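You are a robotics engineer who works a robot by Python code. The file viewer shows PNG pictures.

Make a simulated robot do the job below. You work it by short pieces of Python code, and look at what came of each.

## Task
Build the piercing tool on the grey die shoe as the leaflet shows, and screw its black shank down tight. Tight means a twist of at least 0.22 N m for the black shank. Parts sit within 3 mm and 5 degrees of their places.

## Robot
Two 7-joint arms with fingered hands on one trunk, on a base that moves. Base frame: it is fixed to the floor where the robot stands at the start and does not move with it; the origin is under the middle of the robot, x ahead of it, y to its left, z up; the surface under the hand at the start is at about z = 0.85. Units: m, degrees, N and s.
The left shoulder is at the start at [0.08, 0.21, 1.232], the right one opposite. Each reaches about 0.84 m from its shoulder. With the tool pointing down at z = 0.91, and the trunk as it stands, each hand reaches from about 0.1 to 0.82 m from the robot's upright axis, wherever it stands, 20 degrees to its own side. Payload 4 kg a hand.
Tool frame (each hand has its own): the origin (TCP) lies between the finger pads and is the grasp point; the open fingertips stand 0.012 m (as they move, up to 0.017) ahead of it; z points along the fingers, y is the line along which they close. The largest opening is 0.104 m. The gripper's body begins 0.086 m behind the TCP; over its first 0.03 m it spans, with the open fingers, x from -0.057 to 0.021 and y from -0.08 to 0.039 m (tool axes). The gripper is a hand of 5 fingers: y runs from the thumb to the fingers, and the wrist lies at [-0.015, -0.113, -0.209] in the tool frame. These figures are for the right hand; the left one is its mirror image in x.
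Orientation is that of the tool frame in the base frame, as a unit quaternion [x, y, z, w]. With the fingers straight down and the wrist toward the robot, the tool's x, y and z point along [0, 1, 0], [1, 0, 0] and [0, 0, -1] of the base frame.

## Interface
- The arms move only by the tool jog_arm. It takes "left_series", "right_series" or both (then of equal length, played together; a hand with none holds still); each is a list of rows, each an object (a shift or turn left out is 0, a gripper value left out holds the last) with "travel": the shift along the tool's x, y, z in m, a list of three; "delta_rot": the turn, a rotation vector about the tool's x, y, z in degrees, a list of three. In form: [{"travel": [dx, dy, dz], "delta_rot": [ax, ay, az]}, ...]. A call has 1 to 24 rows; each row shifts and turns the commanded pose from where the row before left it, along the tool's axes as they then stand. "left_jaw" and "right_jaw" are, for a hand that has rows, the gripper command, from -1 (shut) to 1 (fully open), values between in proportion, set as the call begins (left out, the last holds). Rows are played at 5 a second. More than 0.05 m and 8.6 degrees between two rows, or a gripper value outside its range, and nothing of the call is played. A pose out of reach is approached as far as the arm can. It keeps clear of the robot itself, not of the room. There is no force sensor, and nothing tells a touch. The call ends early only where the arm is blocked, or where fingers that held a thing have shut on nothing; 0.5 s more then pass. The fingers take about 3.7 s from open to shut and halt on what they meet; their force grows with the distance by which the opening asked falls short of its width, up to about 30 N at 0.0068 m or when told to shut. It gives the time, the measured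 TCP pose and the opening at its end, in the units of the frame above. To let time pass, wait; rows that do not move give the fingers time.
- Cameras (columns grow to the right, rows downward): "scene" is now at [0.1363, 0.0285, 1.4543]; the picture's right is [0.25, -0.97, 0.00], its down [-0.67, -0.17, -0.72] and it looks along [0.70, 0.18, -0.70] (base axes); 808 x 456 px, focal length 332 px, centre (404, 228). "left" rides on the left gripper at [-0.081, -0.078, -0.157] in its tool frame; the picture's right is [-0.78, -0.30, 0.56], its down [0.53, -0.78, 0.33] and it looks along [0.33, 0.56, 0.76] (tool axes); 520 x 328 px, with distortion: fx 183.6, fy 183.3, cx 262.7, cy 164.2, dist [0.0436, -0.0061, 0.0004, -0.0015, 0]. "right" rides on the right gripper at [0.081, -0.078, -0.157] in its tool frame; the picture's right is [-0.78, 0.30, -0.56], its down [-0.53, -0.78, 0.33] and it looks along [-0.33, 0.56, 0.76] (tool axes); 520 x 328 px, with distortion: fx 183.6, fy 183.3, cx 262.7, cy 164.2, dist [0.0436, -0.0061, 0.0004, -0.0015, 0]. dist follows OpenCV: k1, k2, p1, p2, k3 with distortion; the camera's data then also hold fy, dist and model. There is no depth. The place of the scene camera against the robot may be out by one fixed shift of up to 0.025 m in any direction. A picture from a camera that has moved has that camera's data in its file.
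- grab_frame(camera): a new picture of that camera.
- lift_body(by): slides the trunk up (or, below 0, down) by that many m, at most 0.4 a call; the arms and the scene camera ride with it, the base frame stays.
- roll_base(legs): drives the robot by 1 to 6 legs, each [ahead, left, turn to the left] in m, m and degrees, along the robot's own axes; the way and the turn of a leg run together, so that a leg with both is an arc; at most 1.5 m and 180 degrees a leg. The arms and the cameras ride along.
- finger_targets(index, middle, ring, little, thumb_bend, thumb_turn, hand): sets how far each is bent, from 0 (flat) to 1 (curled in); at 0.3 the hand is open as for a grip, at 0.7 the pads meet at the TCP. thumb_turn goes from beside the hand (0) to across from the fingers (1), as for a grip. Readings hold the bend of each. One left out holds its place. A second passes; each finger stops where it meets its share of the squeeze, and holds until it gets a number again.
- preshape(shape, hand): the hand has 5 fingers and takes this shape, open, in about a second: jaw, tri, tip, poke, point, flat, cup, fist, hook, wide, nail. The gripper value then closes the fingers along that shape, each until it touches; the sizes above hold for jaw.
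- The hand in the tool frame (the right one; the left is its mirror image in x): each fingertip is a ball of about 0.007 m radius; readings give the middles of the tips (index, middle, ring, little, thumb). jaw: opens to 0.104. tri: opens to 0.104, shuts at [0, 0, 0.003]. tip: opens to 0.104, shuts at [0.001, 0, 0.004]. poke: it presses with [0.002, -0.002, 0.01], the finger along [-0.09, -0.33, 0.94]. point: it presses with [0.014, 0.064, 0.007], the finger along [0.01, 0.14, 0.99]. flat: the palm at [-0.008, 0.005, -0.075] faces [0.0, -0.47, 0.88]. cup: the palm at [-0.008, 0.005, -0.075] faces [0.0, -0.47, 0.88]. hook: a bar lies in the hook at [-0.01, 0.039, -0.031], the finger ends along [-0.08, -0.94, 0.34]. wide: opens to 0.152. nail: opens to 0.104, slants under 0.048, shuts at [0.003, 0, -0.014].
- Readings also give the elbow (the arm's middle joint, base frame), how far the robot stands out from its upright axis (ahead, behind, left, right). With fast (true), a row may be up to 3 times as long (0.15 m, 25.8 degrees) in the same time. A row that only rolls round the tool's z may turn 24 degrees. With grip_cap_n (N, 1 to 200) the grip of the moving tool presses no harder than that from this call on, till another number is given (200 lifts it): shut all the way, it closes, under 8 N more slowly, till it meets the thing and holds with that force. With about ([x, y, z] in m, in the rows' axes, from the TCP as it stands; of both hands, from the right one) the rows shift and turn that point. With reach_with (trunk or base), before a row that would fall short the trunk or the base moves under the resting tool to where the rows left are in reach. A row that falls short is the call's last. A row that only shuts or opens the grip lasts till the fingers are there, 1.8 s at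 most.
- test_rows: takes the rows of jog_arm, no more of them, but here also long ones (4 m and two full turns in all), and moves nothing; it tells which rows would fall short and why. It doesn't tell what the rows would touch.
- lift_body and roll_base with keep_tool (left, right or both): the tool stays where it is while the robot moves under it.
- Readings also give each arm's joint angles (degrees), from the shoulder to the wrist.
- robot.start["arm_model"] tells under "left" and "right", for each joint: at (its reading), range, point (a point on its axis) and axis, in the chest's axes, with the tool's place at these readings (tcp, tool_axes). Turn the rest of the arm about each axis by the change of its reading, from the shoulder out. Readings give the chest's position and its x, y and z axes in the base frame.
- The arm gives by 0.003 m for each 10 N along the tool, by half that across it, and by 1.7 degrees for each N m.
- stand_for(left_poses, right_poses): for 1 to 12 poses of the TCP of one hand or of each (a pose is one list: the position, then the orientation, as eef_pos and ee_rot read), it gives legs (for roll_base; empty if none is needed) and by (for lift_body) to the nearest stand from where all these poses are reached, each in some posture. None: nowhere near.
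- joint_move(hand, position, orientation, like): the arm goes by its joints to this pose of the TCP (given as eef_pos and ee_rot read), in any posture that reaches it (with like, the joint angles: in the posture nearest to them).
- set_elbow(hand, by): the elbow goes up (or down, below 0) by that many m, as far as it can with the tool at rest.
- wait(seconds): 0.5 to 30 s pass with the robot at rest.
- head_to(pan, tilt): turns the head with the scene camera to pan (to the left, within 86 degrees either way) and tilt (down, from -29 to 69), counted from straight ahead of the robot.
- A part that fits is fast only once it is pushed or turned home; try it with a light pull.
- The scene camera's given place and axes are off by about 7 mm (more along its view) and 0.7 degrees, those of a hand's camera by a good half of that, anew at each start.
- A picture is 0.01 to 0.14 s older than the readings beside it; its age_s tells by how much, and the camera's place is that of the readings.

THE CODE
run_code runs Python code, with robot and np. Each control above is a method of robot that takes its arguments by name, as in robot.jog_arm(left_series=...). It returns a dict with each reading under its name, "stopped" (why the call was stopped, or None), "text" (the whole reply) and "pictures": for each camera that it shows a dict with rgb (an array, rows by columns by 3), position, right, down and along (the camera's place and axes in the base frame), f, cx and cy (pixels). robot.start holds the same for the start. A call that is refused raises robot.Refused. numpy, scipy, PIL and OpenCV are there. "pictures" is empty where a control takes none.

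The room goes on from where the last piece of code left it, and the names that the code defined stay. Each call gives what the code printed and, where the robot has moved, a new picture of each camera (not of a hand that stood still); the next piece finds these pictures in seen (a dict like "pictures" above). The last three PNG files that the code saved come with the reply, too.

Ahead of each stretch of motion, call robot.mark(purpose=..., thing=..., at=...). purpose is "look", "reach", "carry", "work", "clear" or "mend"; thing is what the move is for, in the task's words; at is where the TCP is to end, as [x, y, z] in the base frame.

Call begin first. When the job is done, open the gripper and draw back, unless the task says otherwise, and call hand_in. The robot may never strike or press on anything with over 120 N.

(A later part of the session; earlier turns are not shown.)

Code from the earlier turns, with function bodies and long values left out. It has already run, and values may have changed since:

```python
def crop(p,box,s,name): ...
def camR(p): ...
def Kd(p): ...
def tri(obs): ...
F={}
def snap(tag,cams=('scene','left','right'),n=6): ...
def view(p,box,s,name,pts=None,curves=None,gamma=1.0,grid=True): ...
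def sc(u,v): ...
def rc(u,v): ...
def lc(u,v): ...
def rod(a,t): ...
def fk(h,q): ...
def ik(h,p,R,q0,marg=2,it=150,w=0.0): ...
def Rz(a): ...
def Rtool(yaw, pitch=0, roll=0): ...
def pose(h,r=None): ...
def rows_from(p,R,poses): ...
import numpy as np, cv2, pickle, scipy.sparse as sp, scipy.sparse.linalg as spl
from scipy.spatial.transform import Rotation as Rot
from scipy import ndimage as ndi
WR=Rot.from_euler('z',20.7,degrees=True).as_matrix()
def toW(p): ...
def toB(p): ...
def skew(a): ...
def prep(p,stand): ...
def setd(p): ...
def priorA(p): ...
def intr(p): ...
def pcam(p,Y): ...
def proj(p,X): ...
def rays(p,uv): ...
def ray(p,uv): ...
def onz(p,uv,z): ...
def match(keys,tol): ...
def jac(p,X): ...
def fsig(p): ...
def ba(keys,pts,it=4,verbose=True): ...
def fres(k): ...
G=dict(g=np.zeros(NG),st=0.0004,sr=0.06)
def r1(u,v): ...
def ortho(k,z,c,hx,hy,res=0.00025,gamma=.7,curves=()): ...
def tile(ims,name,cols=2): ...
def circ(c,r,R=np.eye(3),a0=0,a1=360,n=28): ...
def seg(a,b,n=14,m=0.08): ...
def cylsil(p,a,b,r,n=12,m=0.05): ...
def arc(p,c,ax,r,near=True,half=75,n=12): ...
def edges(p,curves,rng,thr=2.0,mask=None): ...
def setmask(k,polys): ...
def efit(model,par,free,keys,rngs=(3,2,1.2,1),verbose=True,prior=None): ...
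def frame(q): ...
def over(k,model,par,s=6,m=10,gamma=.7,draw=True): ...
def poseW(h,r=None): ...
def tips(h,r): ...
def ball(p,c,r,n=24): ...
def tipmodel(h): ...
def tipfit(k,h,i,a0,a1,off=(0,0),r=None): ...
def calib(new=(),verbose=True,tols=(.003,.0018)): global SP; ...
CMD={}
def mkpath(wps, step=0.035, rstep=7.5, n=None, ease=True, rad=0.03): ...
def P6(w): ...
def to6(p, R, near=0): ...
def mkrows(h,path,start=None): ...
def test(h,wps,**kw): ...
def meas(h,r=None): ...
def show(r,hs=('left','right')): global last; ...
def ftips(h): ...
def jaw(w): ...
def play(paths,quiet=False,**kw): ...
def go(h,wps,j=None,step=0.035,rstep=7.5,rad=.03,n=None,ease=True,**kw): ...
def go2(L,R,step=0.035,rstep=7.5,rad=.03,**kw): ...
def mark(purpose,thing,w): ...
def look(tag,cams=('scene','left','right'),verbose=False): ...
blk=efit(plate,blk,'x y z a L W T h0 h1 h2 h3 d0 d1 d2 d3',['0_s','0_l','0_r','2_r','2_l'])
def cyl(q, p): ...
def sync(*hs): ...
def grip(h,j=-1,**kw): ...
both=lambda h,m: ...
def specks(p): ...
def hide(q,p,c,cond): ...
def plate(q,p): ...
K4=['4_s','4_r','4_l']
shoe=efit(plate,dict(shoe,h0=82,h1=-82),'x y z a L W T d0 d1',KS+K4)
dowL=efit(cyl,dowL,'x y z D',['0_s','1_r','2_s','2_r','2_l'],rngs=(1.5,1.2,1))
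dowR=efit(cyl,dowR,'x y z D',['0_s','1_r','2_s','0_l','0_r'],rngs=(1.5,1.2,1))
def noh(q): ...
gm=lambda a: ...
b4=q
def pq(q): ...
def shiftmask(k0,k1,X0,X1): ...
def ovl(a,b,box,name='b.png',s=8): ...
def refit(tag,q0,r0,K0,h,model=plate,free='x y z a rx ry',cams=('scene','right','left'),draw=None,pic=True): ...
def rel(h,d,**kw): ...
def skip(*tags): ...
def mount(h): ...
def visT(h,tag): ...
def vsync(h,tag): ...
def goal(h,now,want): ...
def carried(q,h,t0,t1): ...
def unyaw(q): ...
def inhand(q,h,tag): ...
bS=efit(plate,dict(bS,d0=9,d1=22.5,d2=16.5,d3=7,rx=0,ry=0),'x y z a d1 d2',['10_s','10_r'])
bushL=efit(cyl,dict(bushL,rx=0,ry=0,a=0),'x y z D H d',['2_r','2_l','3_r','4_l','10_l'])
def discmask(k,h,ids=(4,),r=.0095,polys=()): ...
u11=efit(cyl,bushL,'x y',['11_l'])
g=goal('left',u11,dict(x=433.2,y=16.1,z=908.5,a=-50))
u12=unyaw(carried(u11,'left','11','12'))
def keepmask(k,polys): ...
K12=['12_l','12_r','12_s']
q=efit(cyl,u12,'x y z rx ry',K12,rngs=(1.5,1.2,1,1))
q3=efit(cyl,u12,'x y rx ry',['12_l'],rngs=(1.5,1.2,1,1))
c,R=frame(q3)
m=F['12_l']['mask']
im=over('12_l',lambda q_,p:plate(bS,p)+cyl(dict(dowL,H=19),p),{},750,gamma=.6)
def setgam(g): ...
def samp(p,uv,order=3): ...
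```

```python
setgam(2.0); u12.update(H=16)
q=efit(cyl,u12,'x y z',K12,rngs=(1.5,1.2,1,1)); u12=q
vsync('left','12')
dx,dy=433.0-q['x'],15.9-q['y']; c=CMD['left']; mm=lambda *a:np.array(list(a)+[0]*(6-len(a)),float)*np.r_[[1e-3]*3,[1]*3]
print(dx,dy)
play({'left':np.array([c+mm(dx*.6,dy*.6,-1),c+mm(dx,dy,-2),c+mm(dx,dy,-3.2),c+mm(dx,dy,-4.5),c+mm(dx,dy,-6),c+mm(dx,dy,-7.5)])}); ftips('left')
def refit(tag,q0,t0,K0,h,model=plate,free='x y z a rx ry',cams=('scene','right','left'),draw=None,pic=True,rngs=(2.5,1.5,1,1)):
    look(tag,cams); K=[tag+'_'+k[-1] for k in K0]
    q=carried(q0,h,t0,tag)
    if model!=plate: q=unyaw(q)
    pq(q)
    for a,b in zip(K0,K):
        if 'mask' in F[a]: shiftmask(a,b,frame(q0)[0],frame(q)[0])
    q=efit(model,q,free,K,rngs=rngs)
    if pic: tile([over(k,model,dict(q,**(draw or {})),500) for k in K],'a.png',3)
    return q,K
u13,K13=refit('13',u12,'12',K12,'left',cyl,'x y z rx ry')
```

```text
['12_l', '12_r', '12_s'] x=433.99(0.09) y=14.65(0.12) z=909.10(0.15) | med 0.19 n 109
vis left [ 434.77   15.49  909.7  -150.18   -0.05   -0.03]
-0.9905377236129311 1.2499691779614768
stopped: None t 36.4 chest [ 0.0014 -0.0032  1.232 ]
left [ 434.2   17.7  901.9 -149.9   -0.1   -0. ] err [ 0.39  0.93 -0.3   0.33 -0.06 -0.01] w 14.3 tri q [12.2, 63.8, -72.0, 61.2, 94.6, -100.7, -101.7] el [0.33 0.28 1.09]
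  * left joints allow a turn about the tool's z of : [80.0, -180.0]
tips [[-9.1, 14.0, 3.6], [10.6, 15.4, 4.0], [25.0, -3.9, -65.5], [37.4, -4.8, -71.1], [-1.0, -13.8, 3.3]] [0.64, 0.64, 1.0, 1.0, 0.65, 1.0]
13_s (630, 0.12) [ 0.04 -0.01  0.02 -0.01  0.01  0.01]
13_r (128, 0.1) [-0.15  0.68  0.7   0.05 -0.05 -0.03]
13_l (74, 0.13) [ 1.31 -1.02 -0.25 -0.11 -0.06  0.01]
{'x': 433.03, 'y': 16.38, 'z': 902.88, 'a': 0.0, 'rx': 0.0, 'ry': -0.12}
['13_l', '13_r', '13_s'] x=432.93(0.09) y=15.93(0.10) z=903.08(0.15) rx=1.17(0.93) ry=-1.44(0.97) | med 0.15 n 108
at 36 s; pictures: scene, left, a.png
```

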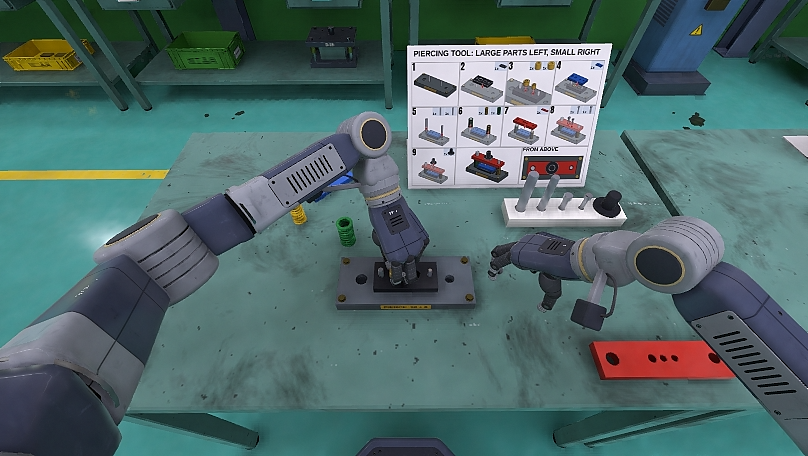

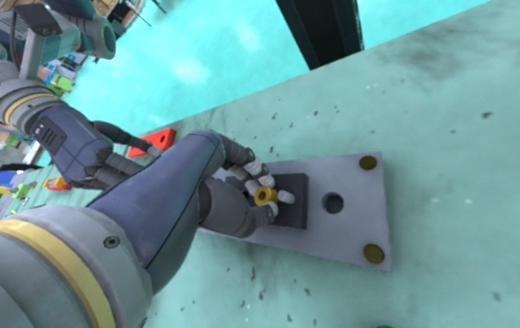

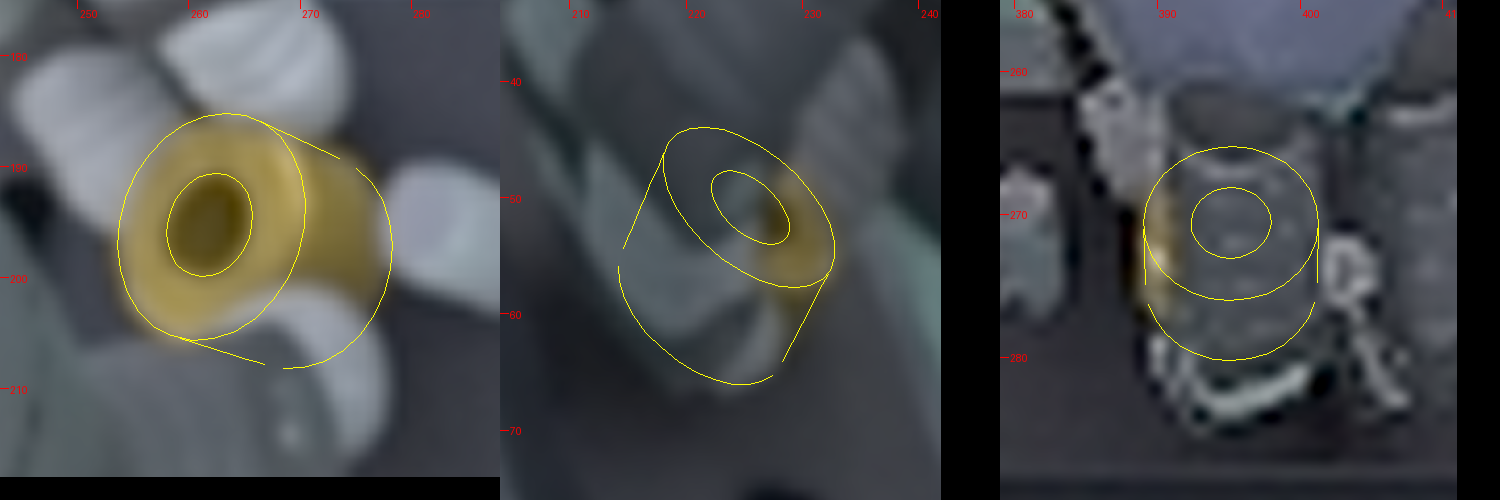

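```python
mark('clear','large brass bush',CMD['left']+mm(0,0,1))
rel('left',[0,0,1],n=4,j=jaw(.032)); ftips('left')
skip('12_s','12_r','13')
look('14')
q=dict(u13,z=890,rx=0,ry=0,H=.5)
tile([over(k,cyl,q,500,20,draw=False) for k in ('14_l','14_r','14_s')],'a.png',3)
```

```text
stopped: None t 38.5 chest [ 0.0013 -0.0028  1.232 ]
left [ 434.3   19.4  902.4 -149.9    0.    -0.1] err [ 0.53  2.7  -0.8   0.33  0.09 -0.08] w 31.6 tri q [12.3, 63.8, -72.0, 61.1, 94.6, -100.8, -101.8] el [0.33 0.28 1.09]
  * left joints allow a turn about the tool's z of : [80.0, -180.0]
tips [[-8.6, 23.0, 5.0], [9.4, 23.1, 3.3], [24.7, -6.8, -55.7], [35.8, -7.9, -61.7], [0.3, -24.4, 2.7]] [0.58, 0.58, 0.95, 0.96, 0.57, 1.0]
14_s (589, 0.13) [ 0.04 -0.08  0.02 -0.    0.    0.  ]
14_l (79, 0.15) [-0.03 -0.45 -0.25 -0.02  0.02 -0.07]
14_r (114, 0.13) [-0.19  0.68  0.83  0.05 -0.05 -0.04]
at 39 s; pictures: scene, left, a.png
```

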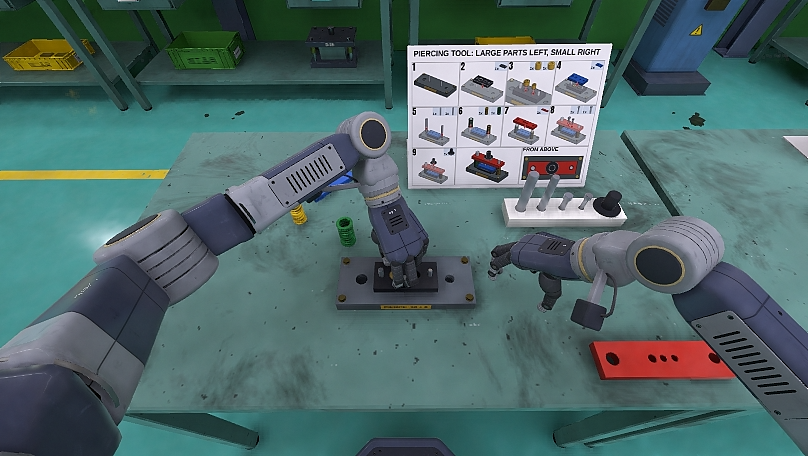

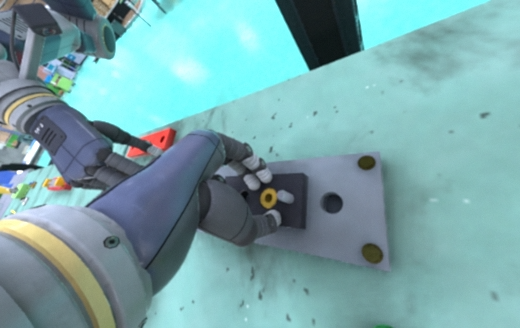

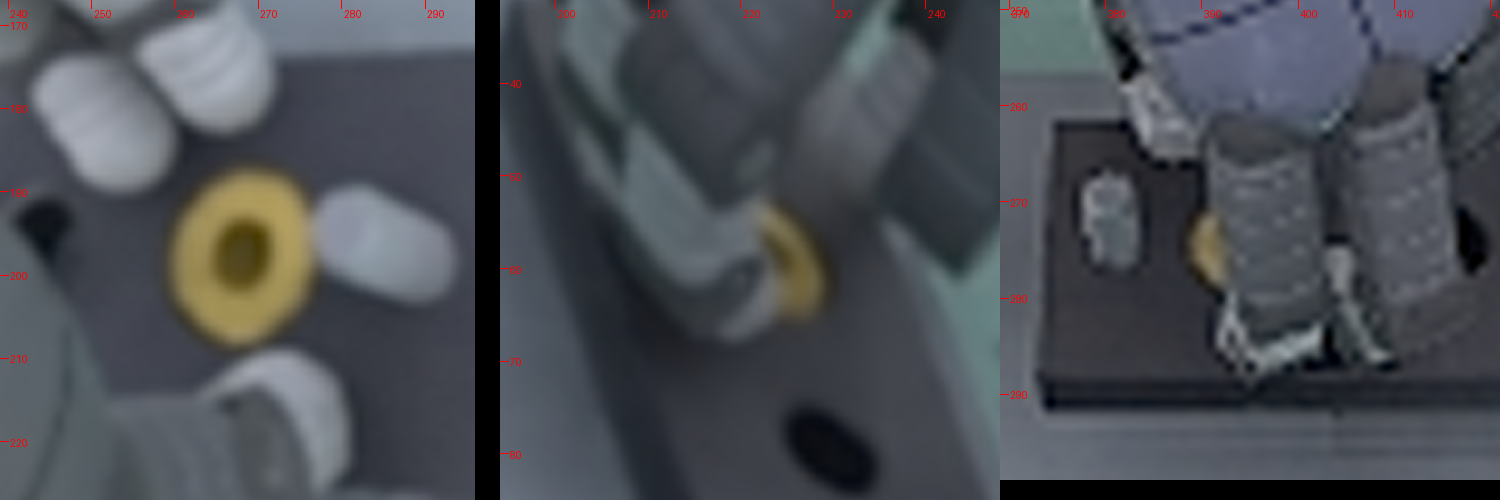

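```python
efit(cyl,dict(q,nobot=1,H=.1),'x y',['14_l'])
for uv in [(390,124),(430,148),(467,124)]: print('column',onz('10_l',uv,.2))
X=onz('2_s',(340.3,143.7),.865); print(X)
bushS=efit(cyl,dict(x=X[0]*1e3,y=X[1]*1e3,z=864.8,D=16,H=16,rx=0,ry=0,a=0),'x y D',['1_s','2_s','1_r','1_l','10_s'])
blue=dict(x=710,y=187,z=859,a=-135,rx=0,ry=0,L=116,W=55,T=10,h0=44,h1=18,h2=-18,h3=-44,d0=11,d1=11,d2=7,d3=9)
blue=efit(plate,blue,'x y z a L W T d0 d1 d2 d3',['1_s','2_s','1_r','1_l','10_s','2_r'])
green=efit(cyl,dict(x=538.5,y=118.7,z=909,D=35,d=22,H=60,rx=0,ry=0,a=0),'x y z D d H',['0_r','2_s','1_r','1_l','10_s','2_r'])
X=onz('2_s',(294.3,200.5),.909)
yel=efit(cyl,dict(x=X[0]*1e3,y=X[1]*1e3,z=909,D=32,d=18,H=60,rx=0,ry=0,a=0),'x y z D d H',['0_s','2_s','1_r','1_l','10_s'])
s1=lambda u,v:(495+u/6,35+v/6); c0=lambda u,v:(120+u/6-.5,v/6-.5)
RK={}
for n,a,b in [('pilL',s1(240,833),c0(697,405)),('pilS',s1(368,853),c0(768,458)),('punL',s1(447,960),c0(795,560)),('punS',s1(565,960),c0(854,590)),('shank',s1(725,962),c0(928,632)),('rackFL',s1(92,1100),c0(550,555)),('rackBL',s1(55,980),c0(568,475))]:
    X,e=tri([(F['1_s'],np.array(a)),(F['0_r'],np.array(b))]); RK[n]=X; print(n,X,np.round(e,1).ravel())
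tile([over('1_r',cyl,bushS,500),over('1_r',plate,blue,500),over('2_r',cyl,green,500),over('1_r',cyl,yel,500)],'a.png')
def P7(w):
    p,R=P6(np.array(list(w)+[0]*(6-len(w)))); return [float(x) for x in np.r_[toB(p),Rot.from_matrix(WR@R).as_quat()]]
print(robot.stand_for(left_poses=[P7([bushS['x']/1e3,bushS['y']/1e3,.864,0])])['text'])
```

```text
['14_l'] x=433.32(0.09) y=16.65(0.10) | med 0.07 n 78
column [-0.0881 -0.1067  0.2   ]
column [-0.0916  0.0618  0.2   ]
column [-0.2188  0.0668  0.2   ]
[0.8419 0.1706 0.865 ]
['1_s', '2_s', '1_r', '1_l', '10_s'] x=850.23(0.21) y=173.90(0.12) D=15.26(0.21) | med 0.10 n 310
['1_s', '2_s', '1_r', '1_l', '10_s', '2_r'] x=706.95(0.13) y=182.95(0.06) z=862.68(0.14) a=-136.49(0.08) L=115.53(0.18) W=55.80(0.21) T=-0.15(0.16) d0=10.28(0.23) d1=10.44(0.23) d2=6.79(0.23) d3=8.52(0.21) | med 0.07 n 1119
['0_r', '2_s', '1_r', '1_l', '10_s', '2_r'] x=539.41(0.08) y=119.16(0.05) z=909.04(0.09) D=32.60(0.10) d=21.82(0.11) H=60.19(0.19) | med 0.14 n 527
['0_s', '2_s', '1_r', '1_l', '10_s'] x=597.45(0.12) y=232.90(0.09) z=908.87(0.18) D=28.73(0.11) d=17.49(0.14) H=59.09(0.28) | med 0.16 n 447
pilL [ 0.607  -0.2519  0.9749] [-0.1  0.1  0.1 -0.1]
pilS [ 0.5974 -0.2905  0.9753] [-0.1  0.1  0.1 -0. ]
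punL [ 0.5963 -0.3345  0.9272] [-0.  0.  0. -0.]
punS [ 0.5932 -0.3719  0.9299] [-0.2  0.2  0.1 -0.1]
shank [ 0.5985 -0.4307  0.9225] [-0.6  0.5  0.4 -0.2]
rackFL [ 0.5598 -0.2144  0.8948] [-0.4  0.6  0.4 -0.3]
rackBL [ 0.6382 -0.2224  0.8725] [ 0.1 -0.1 -0.1  0. ]
legs: [[0.225, 0.0, 0.0]]
by: 0.0
at 39 s; pictures: scene, a.png
```

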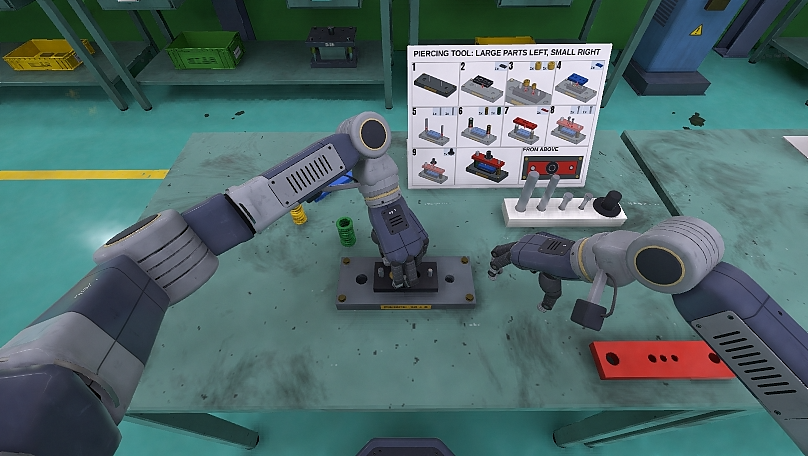

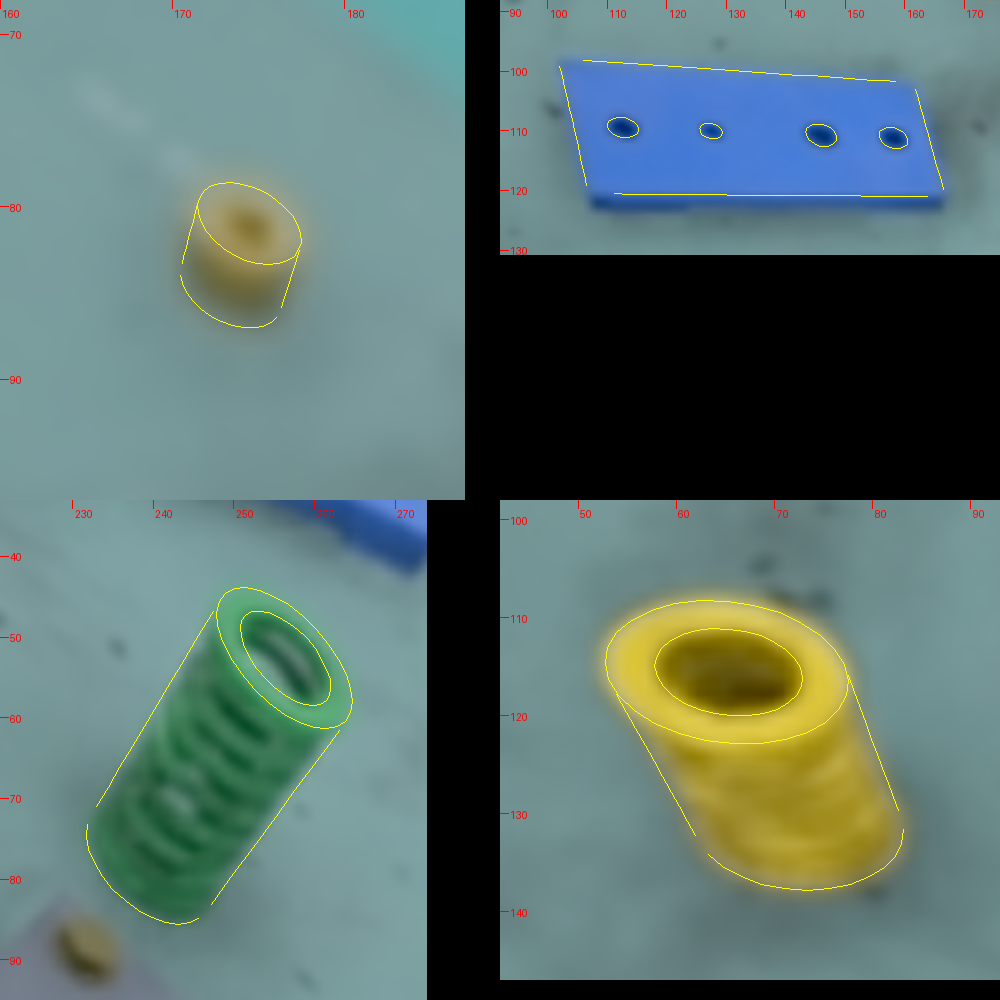

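```python
def sh(wps,d): return [[w[0]-d]+list(w[1:]) for w in wps]
sync()
for d in (.10,.12,.14):
    print(d)
    test('left',[[.434,.018,.95,-150]]+sh([[.68,.174,.99,-20],[.85,.174,.91,0],[.85,.174,.864,0],[.83,.17,.98,0],[.433,-.02,.96,-170],[.433,-.02,.90,-170]],d),rad=.001)
    test('left',[[.434,.018,.95,-150]]+sh([[.707,.183,.97,-136.5],[.707,.183,.863,-136.5],[.707,.183,.97,-136.5],[.433,0,.96,0],[.433,0,.9,0]],d),rad=.001)
    test('left',[[.434,.018,.95,-150]]+sh([[.707,.183,.97,43.5],[.707,.183,.863,43.5],[.707,.183,.97,43.5],[.433,0,.96,-180],[.433,0,.9,-180]],d),rad=.001)
test('right',[[.34,-.17,.93,80]]);
```

```text
0.1
every row is in reach
left hand would fall short: row 6, 7, 8, 9, 10, 11 (row 6: joint 4 at its end (1 is at the shoulder); short by 0.039 m and 2.0 degrees; another posture of the arm reaches the last pose; with reach_with the robot looks for a place from which the rows are in reach)
every row is in reach
0.12
every row is in reach
left hand would fall short: row 6, 7, 8, 9 (row 6: joint 4 at its end (1 is at the shoulder); short by 0.012 m and 1.0 degrees; another posture of the arm reaches the last pose; with reach_with the robot looks for a place from which the rows are in reach)
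every row is in reach
0.14
every row is in reach
every row is in reach
every row is in reach
every row is in reach
at 39 s; pictures: scene
```

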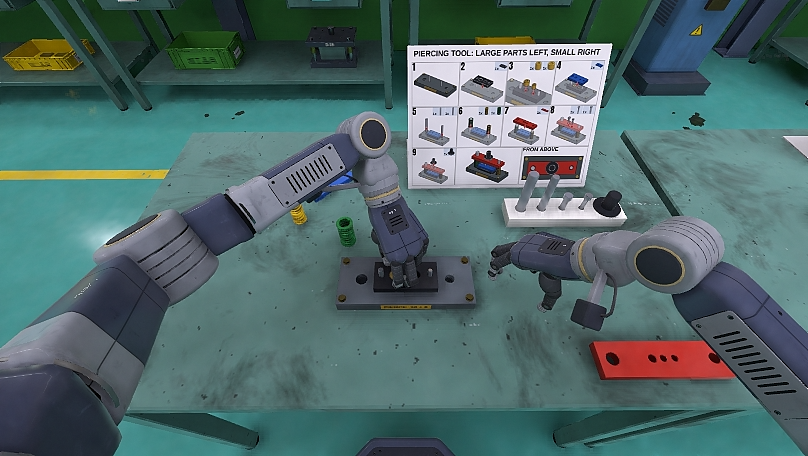

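```python
print(proj('14_r',[[.433-.11,-.02,.9],[.433-.11-.028,.056,.925],[.433-.11+.028,.056,.925]]))
mark('reach','small brass bush',[.8502,.1739,.864])
go2([[.434,.019,.95,-146],[.58,.15,.98,-30]],[[.35,-.19,.925,70]],rstep=8.3,step=.04,right_jaw=jaw(.045))
r=robot.roll_base(legs=[[0.11,0,0]]); show(r); print(r['robot x, y, heading']); STAND=2; sync()
go('left',[[.835,.174,.94,-10],[.849,.174,.90,-10]])
skip('14_s','14_r')
look('15',verbose=True)
tile([over('15_l',lambda q,p:cyl(q,p)+[tipmodel('left')(q,p)[i] for i in (0,1,4)],bushS,700)],'a.png')
```

```text
[[138.6236  57.9409]
 [ 76.8803 -47.8141]
 [152.5181 -16.5006]]
stopped: None t 42.2 chest [ 0.0008 -0.0018  1.2329]
left [579.9 147.5 978.6 -30.   -0.1  -0.1] err [-0.11 -2.45 -1.4  -0.03 -0.07 -0.09] w 32.8 tri q [40.2, 61.4, -65.9, 86.2, 55.3, -71.9, 4.2] el [0.27 0.39 1.08]
right [ 350.4 -190.2  923.7   69.8   -0.    -0.2] err [ 0.38 -0.23 -1.3  -0.24 -0.   -0.23] w 45.1 tri q [85.5, 56.3, -95.6, 117.6, 80.8, -71.7, -40.8] el [ 0.08 -0.46  1.07]
  * left joints allow a turn about the tool's z of : [110.0, -160.0]
  * right joints allow a turn about the tool's z of : [190.0, -180.0]
stopped: None t 44.1 chest [ 0.1107 -0.0014  1.2336]
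left [690.5 148.  979.5 -30.1   0.   -0.2] err [110.48  -2.02  -0.5   -0.11   0.01  -0.16] w 32.8 tri q [40.3, 61.3, -65.9, 86.3, 55.3, -71.9, 4.1] el [0.38 0.39 1.08]
right [ 460.3 -187.5  923.9   69.8   -0.    -0.2] err [110.33   2.48  -1.1   -0.24  -0.    -0.23] w 45.1 tri q [85.5, 56.4, -95.5, 117.6, 80.8, -71.7, -40.8] el [ 0.19 -0.46  1.07]
[0.3835, 0.1193, 20.7]
stopped: None t 46.0 chest [ 0.1112 -0.0016  1.2338]
left [848.4 171.6 899.2 -10.1   0.2   0.1] err [-0.58 -2.42 -0.8  -0.15  0.18  0.15] w 32.8 tri q [15.2, 68.1, -60.2, 34.4, 50.4, -50.2, 5.3] el [0.45 0.3  1.12]
  * left joints allow a turn about the tool's z of : [30.0, -60.0]
scene [-0.15  1.08  3.82  0.06 -0.24 -0.04] +- [3.24 3.55 4.24 0.05 0.04 0.04]
left [-0.28 -0.76 -3.79 -0.43  0.05  0.06] +- [0.26 0.28 0.49 0.04 0.05 0.03]
right [ 4.09  1.64 -2.1   0.11 -0.    0.08] +- [0.29 0.26 0.49 0.04 0.05 0.03]
shift [ -1.2   0.9 -16.7] stands [-0.8 -0.6  0.1  0.   0.  -0.  -0.3 -0.1 -0.7  0.   0.   0. ] zt 0.8491 +- 0.0004 pp [ 0.06 -0.18  0.27  0.17  0.22  0.17] f [-0.0006 -0.0002  0.0001]
15_s (607, 0.12) [ 0.12  0.15 -0.04 -0.   -0.01  0.04]
15_l (74, 0.14) [-0.25 -0.3   0.05 -0.02  0.02 -0.01]
15_r (148, 0.13) [ 0.13  0.15 -0.07 -0.06  0.02 -0.01]
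at 46 s; pictures: scene, right, left, a.png
```

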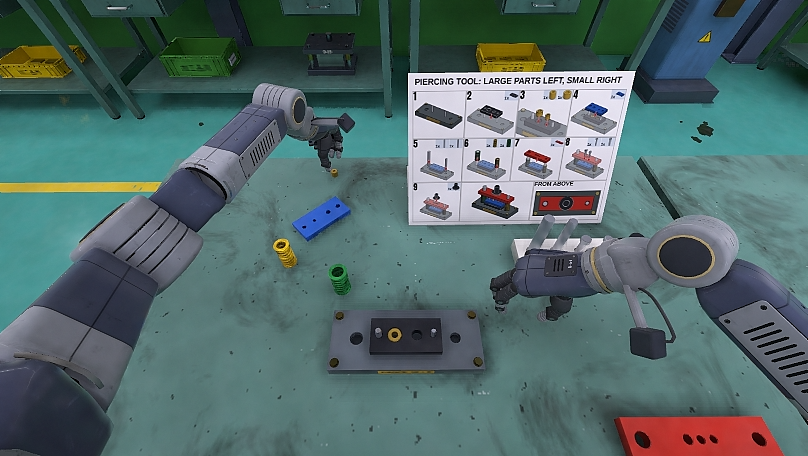

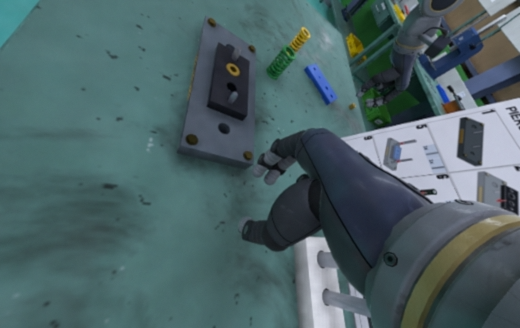

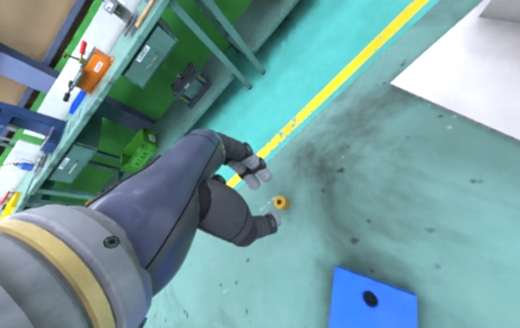

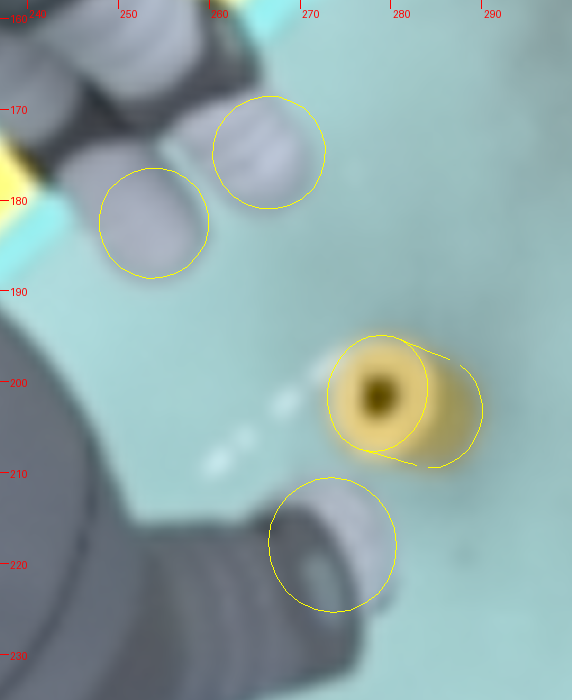

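```python
bushS=efit(cyl,dict(bushS,z=865.1,D=16,d=7),'x y D d',['15_l','1_r','15_s'])
bS=efit(plate,dict({k:v for k,v in bS.items() if k not in('d0','d3')},T=16,W=55,L=116),'x y z a d1 d2',['10_s','10_r','15_s','15_r'])
hole=lambda q,p:[circ(frame(q)[0],q['d']/2e3)]
hS=efit(hole,dict(x=433,y=-20,z=bS['z'],d=17),'x y d',['15_s','15_r','10_r'])
vsync('left','15')
go('left',[[bushS['x']/1e3-.0018,bushS['y']/1e3,.8648,-10]],step=.015)
grip('left',-1,grip_cap_n=9)
look('16',('left',))
tile([over('16_l',lambda q,p:cyl(q,p)+[tipmodel('left')(q,p)[i] for i in (0,1,4)],bushS,700)],'a.png')
```

```text
['15_l', '1_r', '15_s'] x=849.43(0.08) y=173.79(0.08) D=15.29(0.14) d=6.16(0.16) | med 0.08 n 268
['10_s', '10_r', '15_s', '15_r'] x=433.22(0.07) y=-1.71(0.07) z=889.79(0.09) a=0.11(0.07) d1=21.84(0.20) d2=17.31(0.17) | med 0.13 n 611
['15_s', '15_r', '10_r'] x=432.88(0.12) y=-19.72(0.11) d=17.40(0.16) | med 0.10 n 87
vis left [849.24 173.72 899.77 -10.21   0.05   0.18]
stopped: None t 47.3 chest [ 0.1112 -0.0016  1.2338]
left [846.9 174.8 863.8 -10.    0.1  -0.2] err [-0.76  1.05 -1.    0.01  0.06 -0.25] w 32.8 tri q [13.5, 65.7, -59.4, 30.2, 50.4, -45.8, 3.3] el [0.45 0.29 1.1 ]
  * left joints allow a turn about the tool's z of : [20.0, -50.0]
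stopped: None t 49.2 chest [ 0.1119 -0.0014  1.2339]
left [847.  174.7 864.  -10.    0.1  -0.2] err [-0.61  0.88 -0.8   0.01  0.06 -0.25] w 8.2 tri q [13.5, 65.7, -59.4, 30.2, 50.3, -45.8, 3.3] el [0.45 0.29 1.1 ]
  * left joints allow a turn about the tool's z of : [20.0, -50.0]
tips [[-9.5, 8.9, 4.6], [8.8, 9.1, 3.5], [24.5, -7.3, -60.8], [36.4, -8.3, -67.1], [-0.8, -13.7, 2.5]] [0.69, 0.68, 0.99, 1.0, 0.65, 1.0]
16_l (68, 0.16) [-0.1  -0.79  0.29  0.    0.01  0.09]
at 49 s; pictures: scene, left, a.png
```

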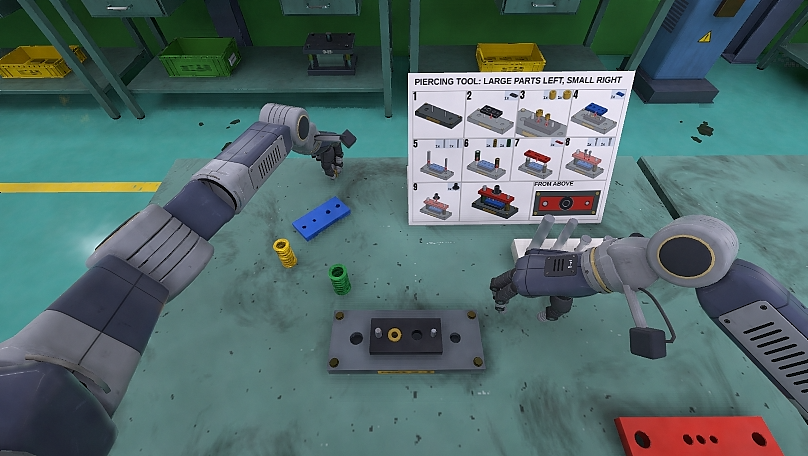

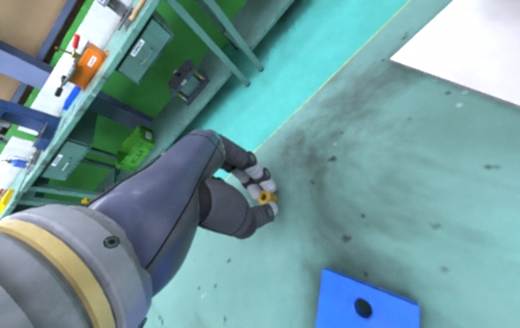

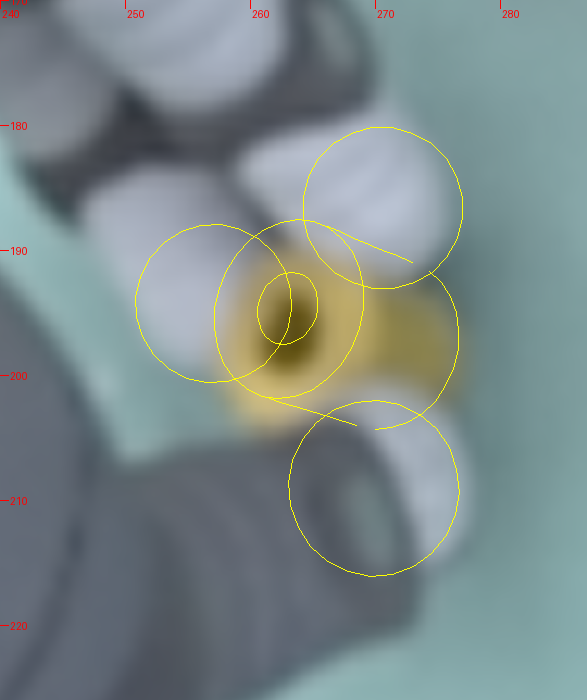

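```python
discmask('16_l','left',polys=[[(250,206),(262,203),(270,202),(270,230),(250,230)]])
s16=efit(cyl,dict(bushS,x=bushS['x']-2,D=15.6,d=6.4),'x y',['16_l']); efit(cyl,s16,'x y rx ry',['16_l']); print(inhand(s16,'left','16'))
vsync('left','16'); g=goal('left',s16,dict(x=433.0,y=-19.7,z=910,a=0)); print(g)
mark('carry','small brass bush',[g[0],g[1],.902])
r=robot.lift_body(by=0.04); show(r); sync()
wp=[[.80,.165,.96,-10],[.55,.03,.965,-10],[g[0],g[1],.95,-10],g]
test('left',wp)
```

```text
['16_l'] x=847.14(0.13) y=174.50(0.12) | med 0.20 n 66
['16_l'] x=847.12(0.14) y=174.50(0.13) rx=1.49(1.00) ry=2.20(1.88) | med 0.17 n 65
(array([-0.43, -0.87,  0.25]), array([-0.12,  0.02]))
vis left [848.07 174.77 865.35  -9.95   0.02  -0.12]
[ 0.4339 -0.0194  0.9102 -9.9472  0.0211 -0.1232]
stopped: None t 50.3 chest [ 0.1111 -0.0018  1.2737]
left [847.7 172.8 902.6 -10.    0.1  -0.2] err [-0.36 -1.96 37.25 -0.04  0.04 -0.13] w 9.4 tri q [13.6, 66.0, -61.0, 29.9, 51.7, -45.3, 3.7] el [0.45 0.29 1.14]
right [ 461.2 -188.3  964.2   69.6   -0.1   -0.1] err [ 0.89 -0.76 40.3  -0.11 -0.11  0.11] w 45.1 tri q [85.6, 56.3, -95.7, 117.5, 80.8, -71.5, -40.8] el [ 0.19 -0.46  1.11]
every row is in reach
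at 50 s; pictures: scene, right, left
```

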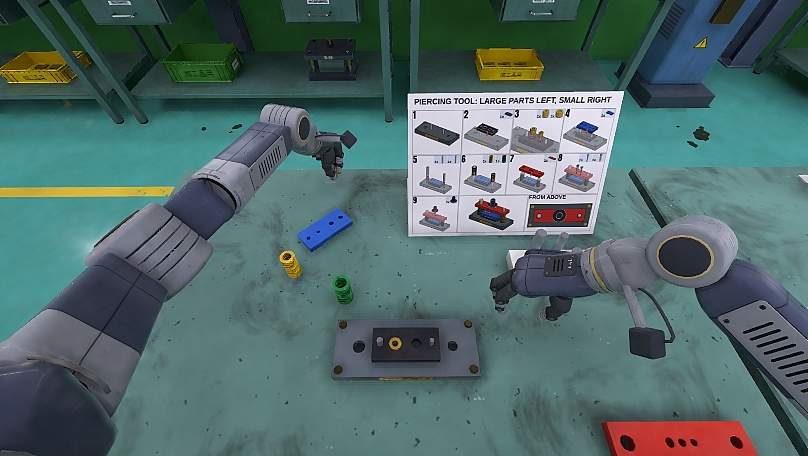

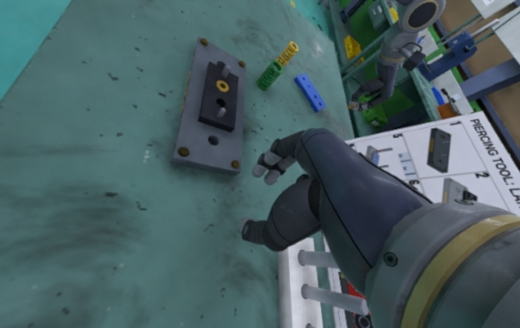

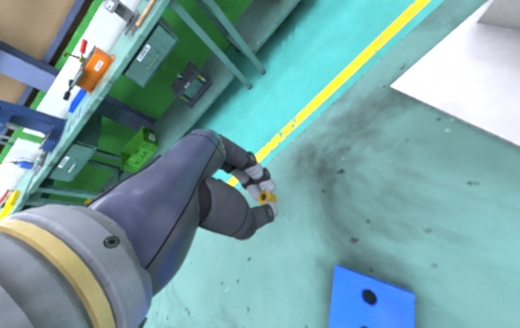

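```python
go('left',wp,step=.04); ftips('left')
look('17')
s17=unyaw(carried(s16,'left','16','17')); pq(s17)
tile([over(k,cyl,s17,500,15) for k in ('17_l','17_r','17_s')],'a.png',3)
```

```text
stopped: None t 54.4 chest [ 0.1113 -0.0024  1.2741]
left [434.8 -19.9 913.1  -9.8  -0.1  -0.2] err [ 0.91 -0.47  2.85  0.12 -0.12 -0.11] w 8.3 tri q [26.1, 33.4, -102.6, 116.9, -2.6, -96.2, 72.4] el [0.33 0.3  1.03]
  * left joints allow a turn about the tool's z of : [260.0, -30.0]
tips [[-8.4, 8.5, 3.4], [9.3, 8.8, 4.1], [24.8, -4.0, -65.2], [36.5, -4.7, -70.6], [-0.6, -14.1, 3.1]] [0.69, 0.69, 1.0, 1.0, 0.65, 1.0]
17_s (725, 0.13) [ 0.2   0.22  0.04 -0.    0.01  0.02]
17_l (92, 0.15) [-0.19 -0.29  0.06  0.05 -0.05  0.04]
17_r (154, 0.13) [ 0.17  0.52 -0.4   0.06  0.03 -0.02]
{'x': 434.22, 'y': -18.94, 'z': 913.02, 'a': 0.0, 'rx': 0.02, 'ry': 0.12}
at 54 s; pictures: scene, left, a.png
```

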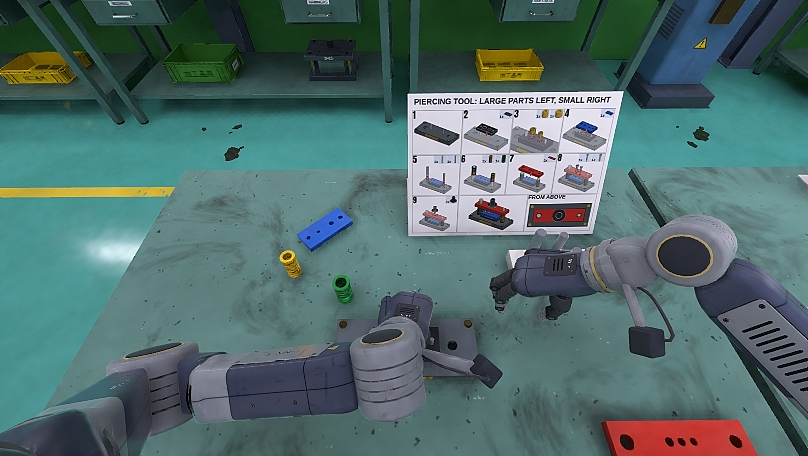

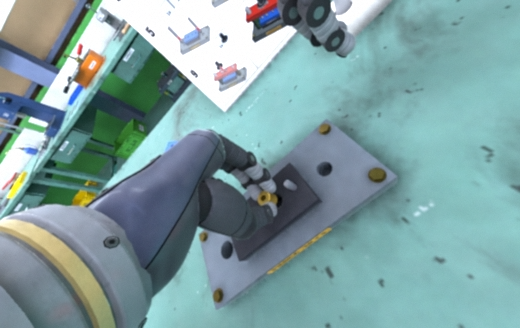

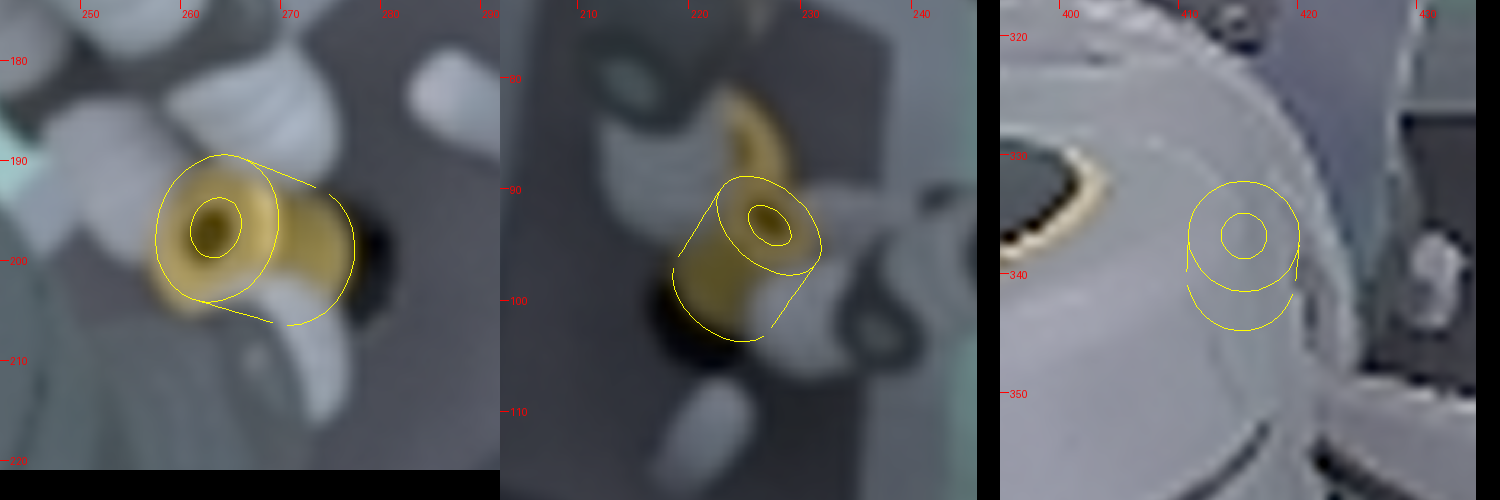

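```python
setmask('17_l',[[(263,205),(268,200),(276,201),(280,220),(255,220)]]); setmask('17_r',[[(224,99),(228,97.5),(236,97),(236,108),(224,108)]])
K17=['17_l','17_r']
q=efit(cyl,s17,'x y z rx ry',K17,rngs=(1.5,1.2,1,1)); c,R=frame(q); print('bottom',(c-R[:,2]*.016)*1e3)
q2=efit(cyl,s17,'x y z',K17,rngs=(1.5,1.2,1,1))
tile([over(k,lambda q,p:cyl(q,p)+hole(hS,p),q,700,8,gamma=.6) for k in K17],'a.png',3)
```

```text
['17_l', '17_r'] x=434.15(0.21) y=-17.78(0.20) z=912.91(0.31) rx=-0.13(1.08) ry=-3.78(1.44) | med 0.15 n 140
bottom [435.2041 -17.8197 896.9414]
['17_l', '17_r'] x=434.37(0.22) y=-17.54(0.19) z=912.54(0.36) | med 0.13 n 140
at 54 s; pictures: a.png
```

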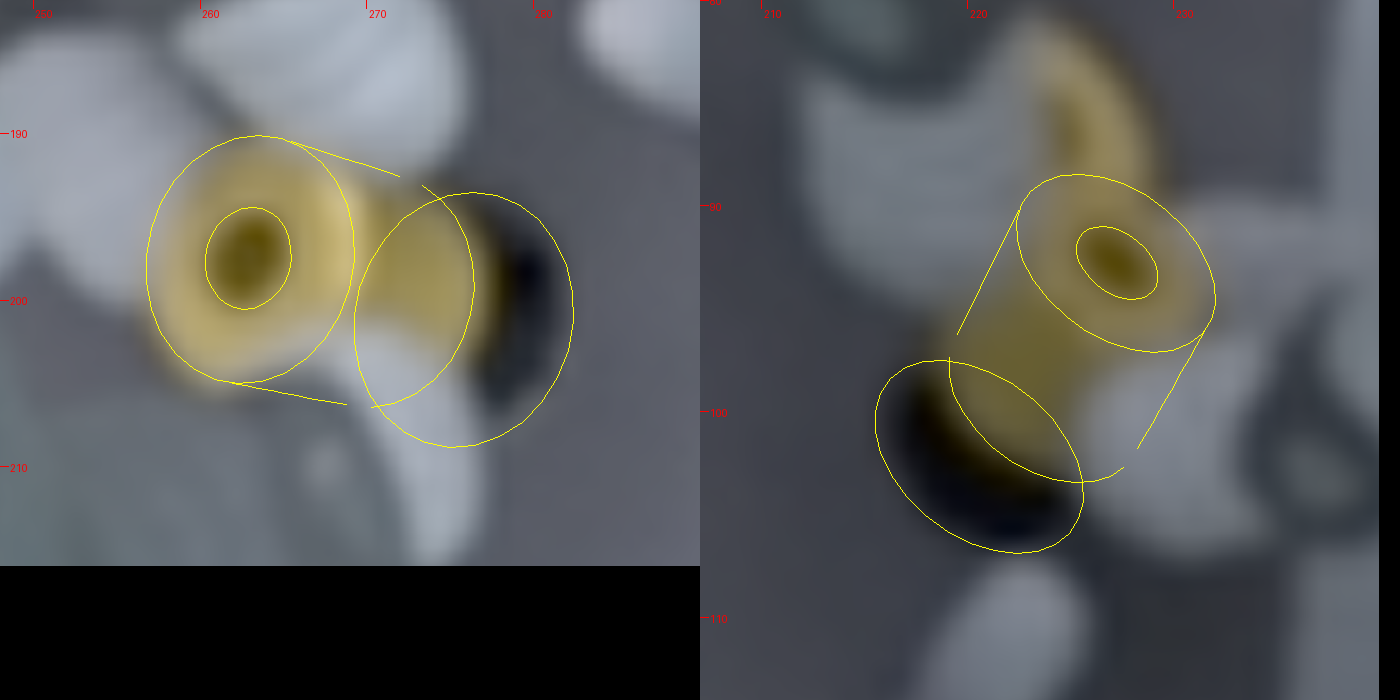

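```python
s17=dict(q2,x=434.3,y=-17.9,z=912.8,D=16,d=6.8)
vsync('left','17'); c=CMD['left']; dx,dy=-1.55,-1.7
play({'left':np.array([c+mm(dx*.6,dy*.6,-2),c+mm(dx,dy,-4),c+mm(dx,dy,-5.7),c+mm(dx,dy,-7.2),c+mm(dx,dy,-8.7),c+mm(dx,dy,-10.2)])}); ftips('left')
s18,K18=refit('18',s17,'17',K17,'left',cyl,'x y z rx ry',cams=('left','right'),rngs=(1.5,1.2,1,1))
```

```text
vis left [435.15 -18.65 913.24  -9.81  -0.1   -0.13]
stopped: None t 56.1 chest [ 0.1114 -0.0022  1.2742]
left [433.6 -19.8 902.7  -9.8   0.1  -0.3] err [-0.02  0.51 -0.34 -0.02  0.23 -0.21] w 9.6 tri q [27.0, 32.8, -104.8, 115.7, -3.9, -94.7, 73.5] el [0.33 0.3  1.02]
  * left joints allow a turn about the tool's z of : [80.0, -30.0]
tips [[-8.2, 8.4, 3.3], [9.3, 8.8, 4.1], [24.8, -4.0, -65.2], [36.5, -4.7, -70.6], [-0.7, -12.8, 1.8]] [0.69, 0.68, 1.0, 1.0, 0.65, 1.0]
18_l (84, 0.13) [ 0.11 -0.53 -0.55  0.06 -0.01 -0.01]
18_r (153, 0.12) [ 0.14  0.37 -0.43  0.06  0.02 -0.02]
{'x': 432.46, 'y': -19.32, 'z': 902.4, 'a': 0.0, 'rx': -0.01, 'ry': -0.02}
['18_l', '18_r'] x=433.42(0.24) y=-18.96(0.20) z=902.26(0.37) rx=0.05(0.73) ry=-4.74(1.32) | med 0.23 n 137
at 56 s; pictures: scene, left, a.png
```

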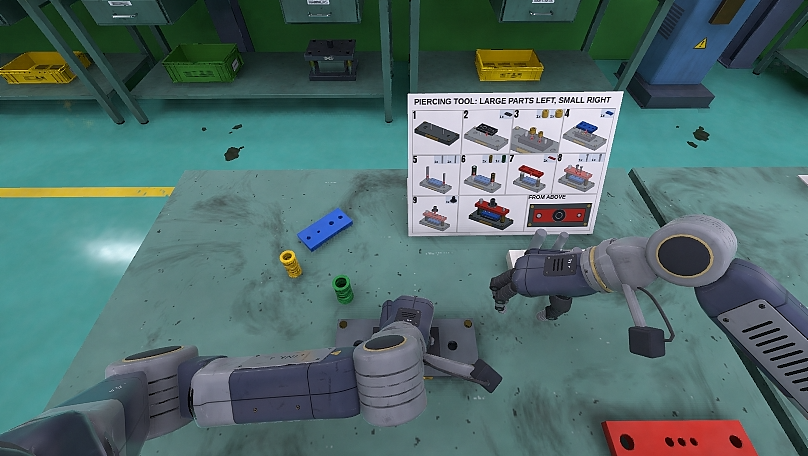

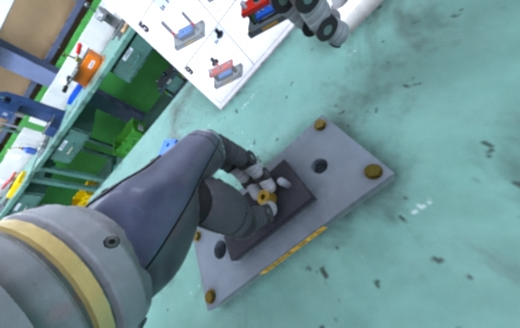

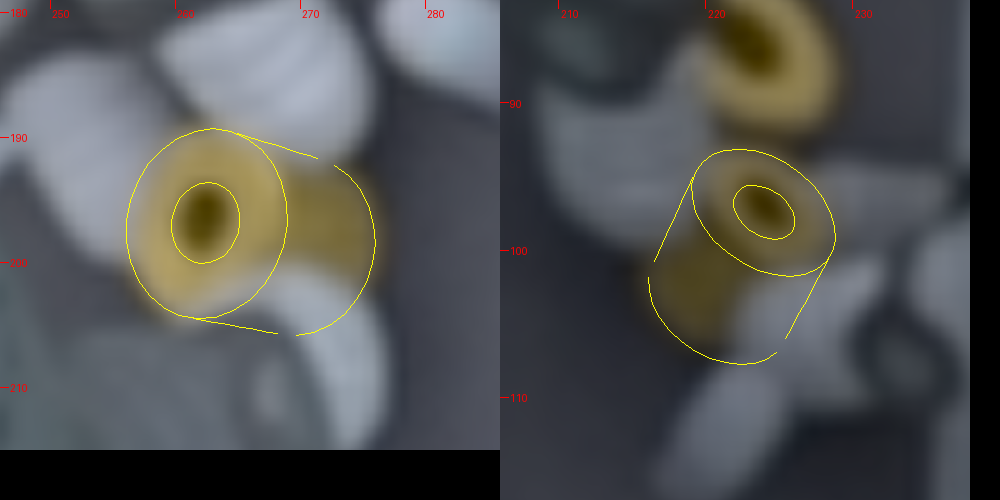

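```python
mark('clear','small brass bush',CMD['left'])
rel('left',[0,0,.5],n=3,j=jaw(.028)); ftips('left')
skip('18','17_r')
look('19',('left','right'))
tile([over(k,cyl,dict(s18,z=890,rx=0,ry=0,H=.5),500,20,draw=False) for k in ('19_l','19_r')],'a.png',3)
blue=efit(plate,dict(blue,T=14,W=55,L=116),'x y z a L W d0 d1 d2 d3',['2_s','1_r','1_l','15_s','17_s','2_r','15_l'])
a=blue['a']+180
test('left',[[.434,-.02,.96,-8],[.69,.17,.96,a],[.707,.183,.863,a],[.707,.183,.96,a],[.56,.09,.965,-60],[.433,0,.96,-180],[.433,0,.9,-180]],rad=.001);
test('left',[[.434,-.02,.96,-8],[.69,.17,.96,a-180],[.707,.183,.863,a-180],[.69,.17,.96,a-180],[.433,0,.96,0],[.433,0,.9,0]],rad=.001);
```

```text
stopped: None t 58.0 chest [ 0.1111 -0.0024  1.2741]
left [432.8 -22.3 902.7  -9.8  -0.   -0.3] err [-0.84 -1.96 -0.84 -0.02  0.07 -0.2 ] w 29.2 tri q [26.8, 32.7, -104.6, 115.6, -3.7, -94.7, 73.4] el [0.33 0.3  1.02]
  * left joints allow a turn about the tool's z of : [80.0, -30.0]
tips [[-8.8, 21.0, 3.2], [9.2, 20.9, 3.7], [24.2, -5.6, -55.5], [36.7, -8.0, -62.3], [-0.1, -22.6, 3.1]] [0.59, 0.59, 0.96, 0.96, 0.58, 1.0]
19_l (82, 0.13) [-0.55  0.69  0.35  0.04  0.   -0.  ]
19_r (144, 0.13) [ 0.67  0.62 -0.73  0.03  0.   -0.  ]
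['2_s', '1_r', '1_l', '15_s', '17_s', '2_r', '15_l'] x=706.88(0.06) y=183.37(0.04) z=862.73(0.07) a=-136.63(0.06) L=115.15(0.12) W=55.61(0.10) d0=10.29(0.08) d1=10.54(0.22) d2=6.85(0.22) d3=8.69(0.22) | med 0.08 n 1227
every row is in reach
left hand would fall short: row 11, 12, 13 (row 11: joint 4 at its end (1 is at the shoulder); short by 0.038 m and 2.0 degrees; another posture of the arm reaches the last pose; with reach_with the robot looks for a place from which the rows are in reach)
at 58 s; pictures: scene, left, a.png
```

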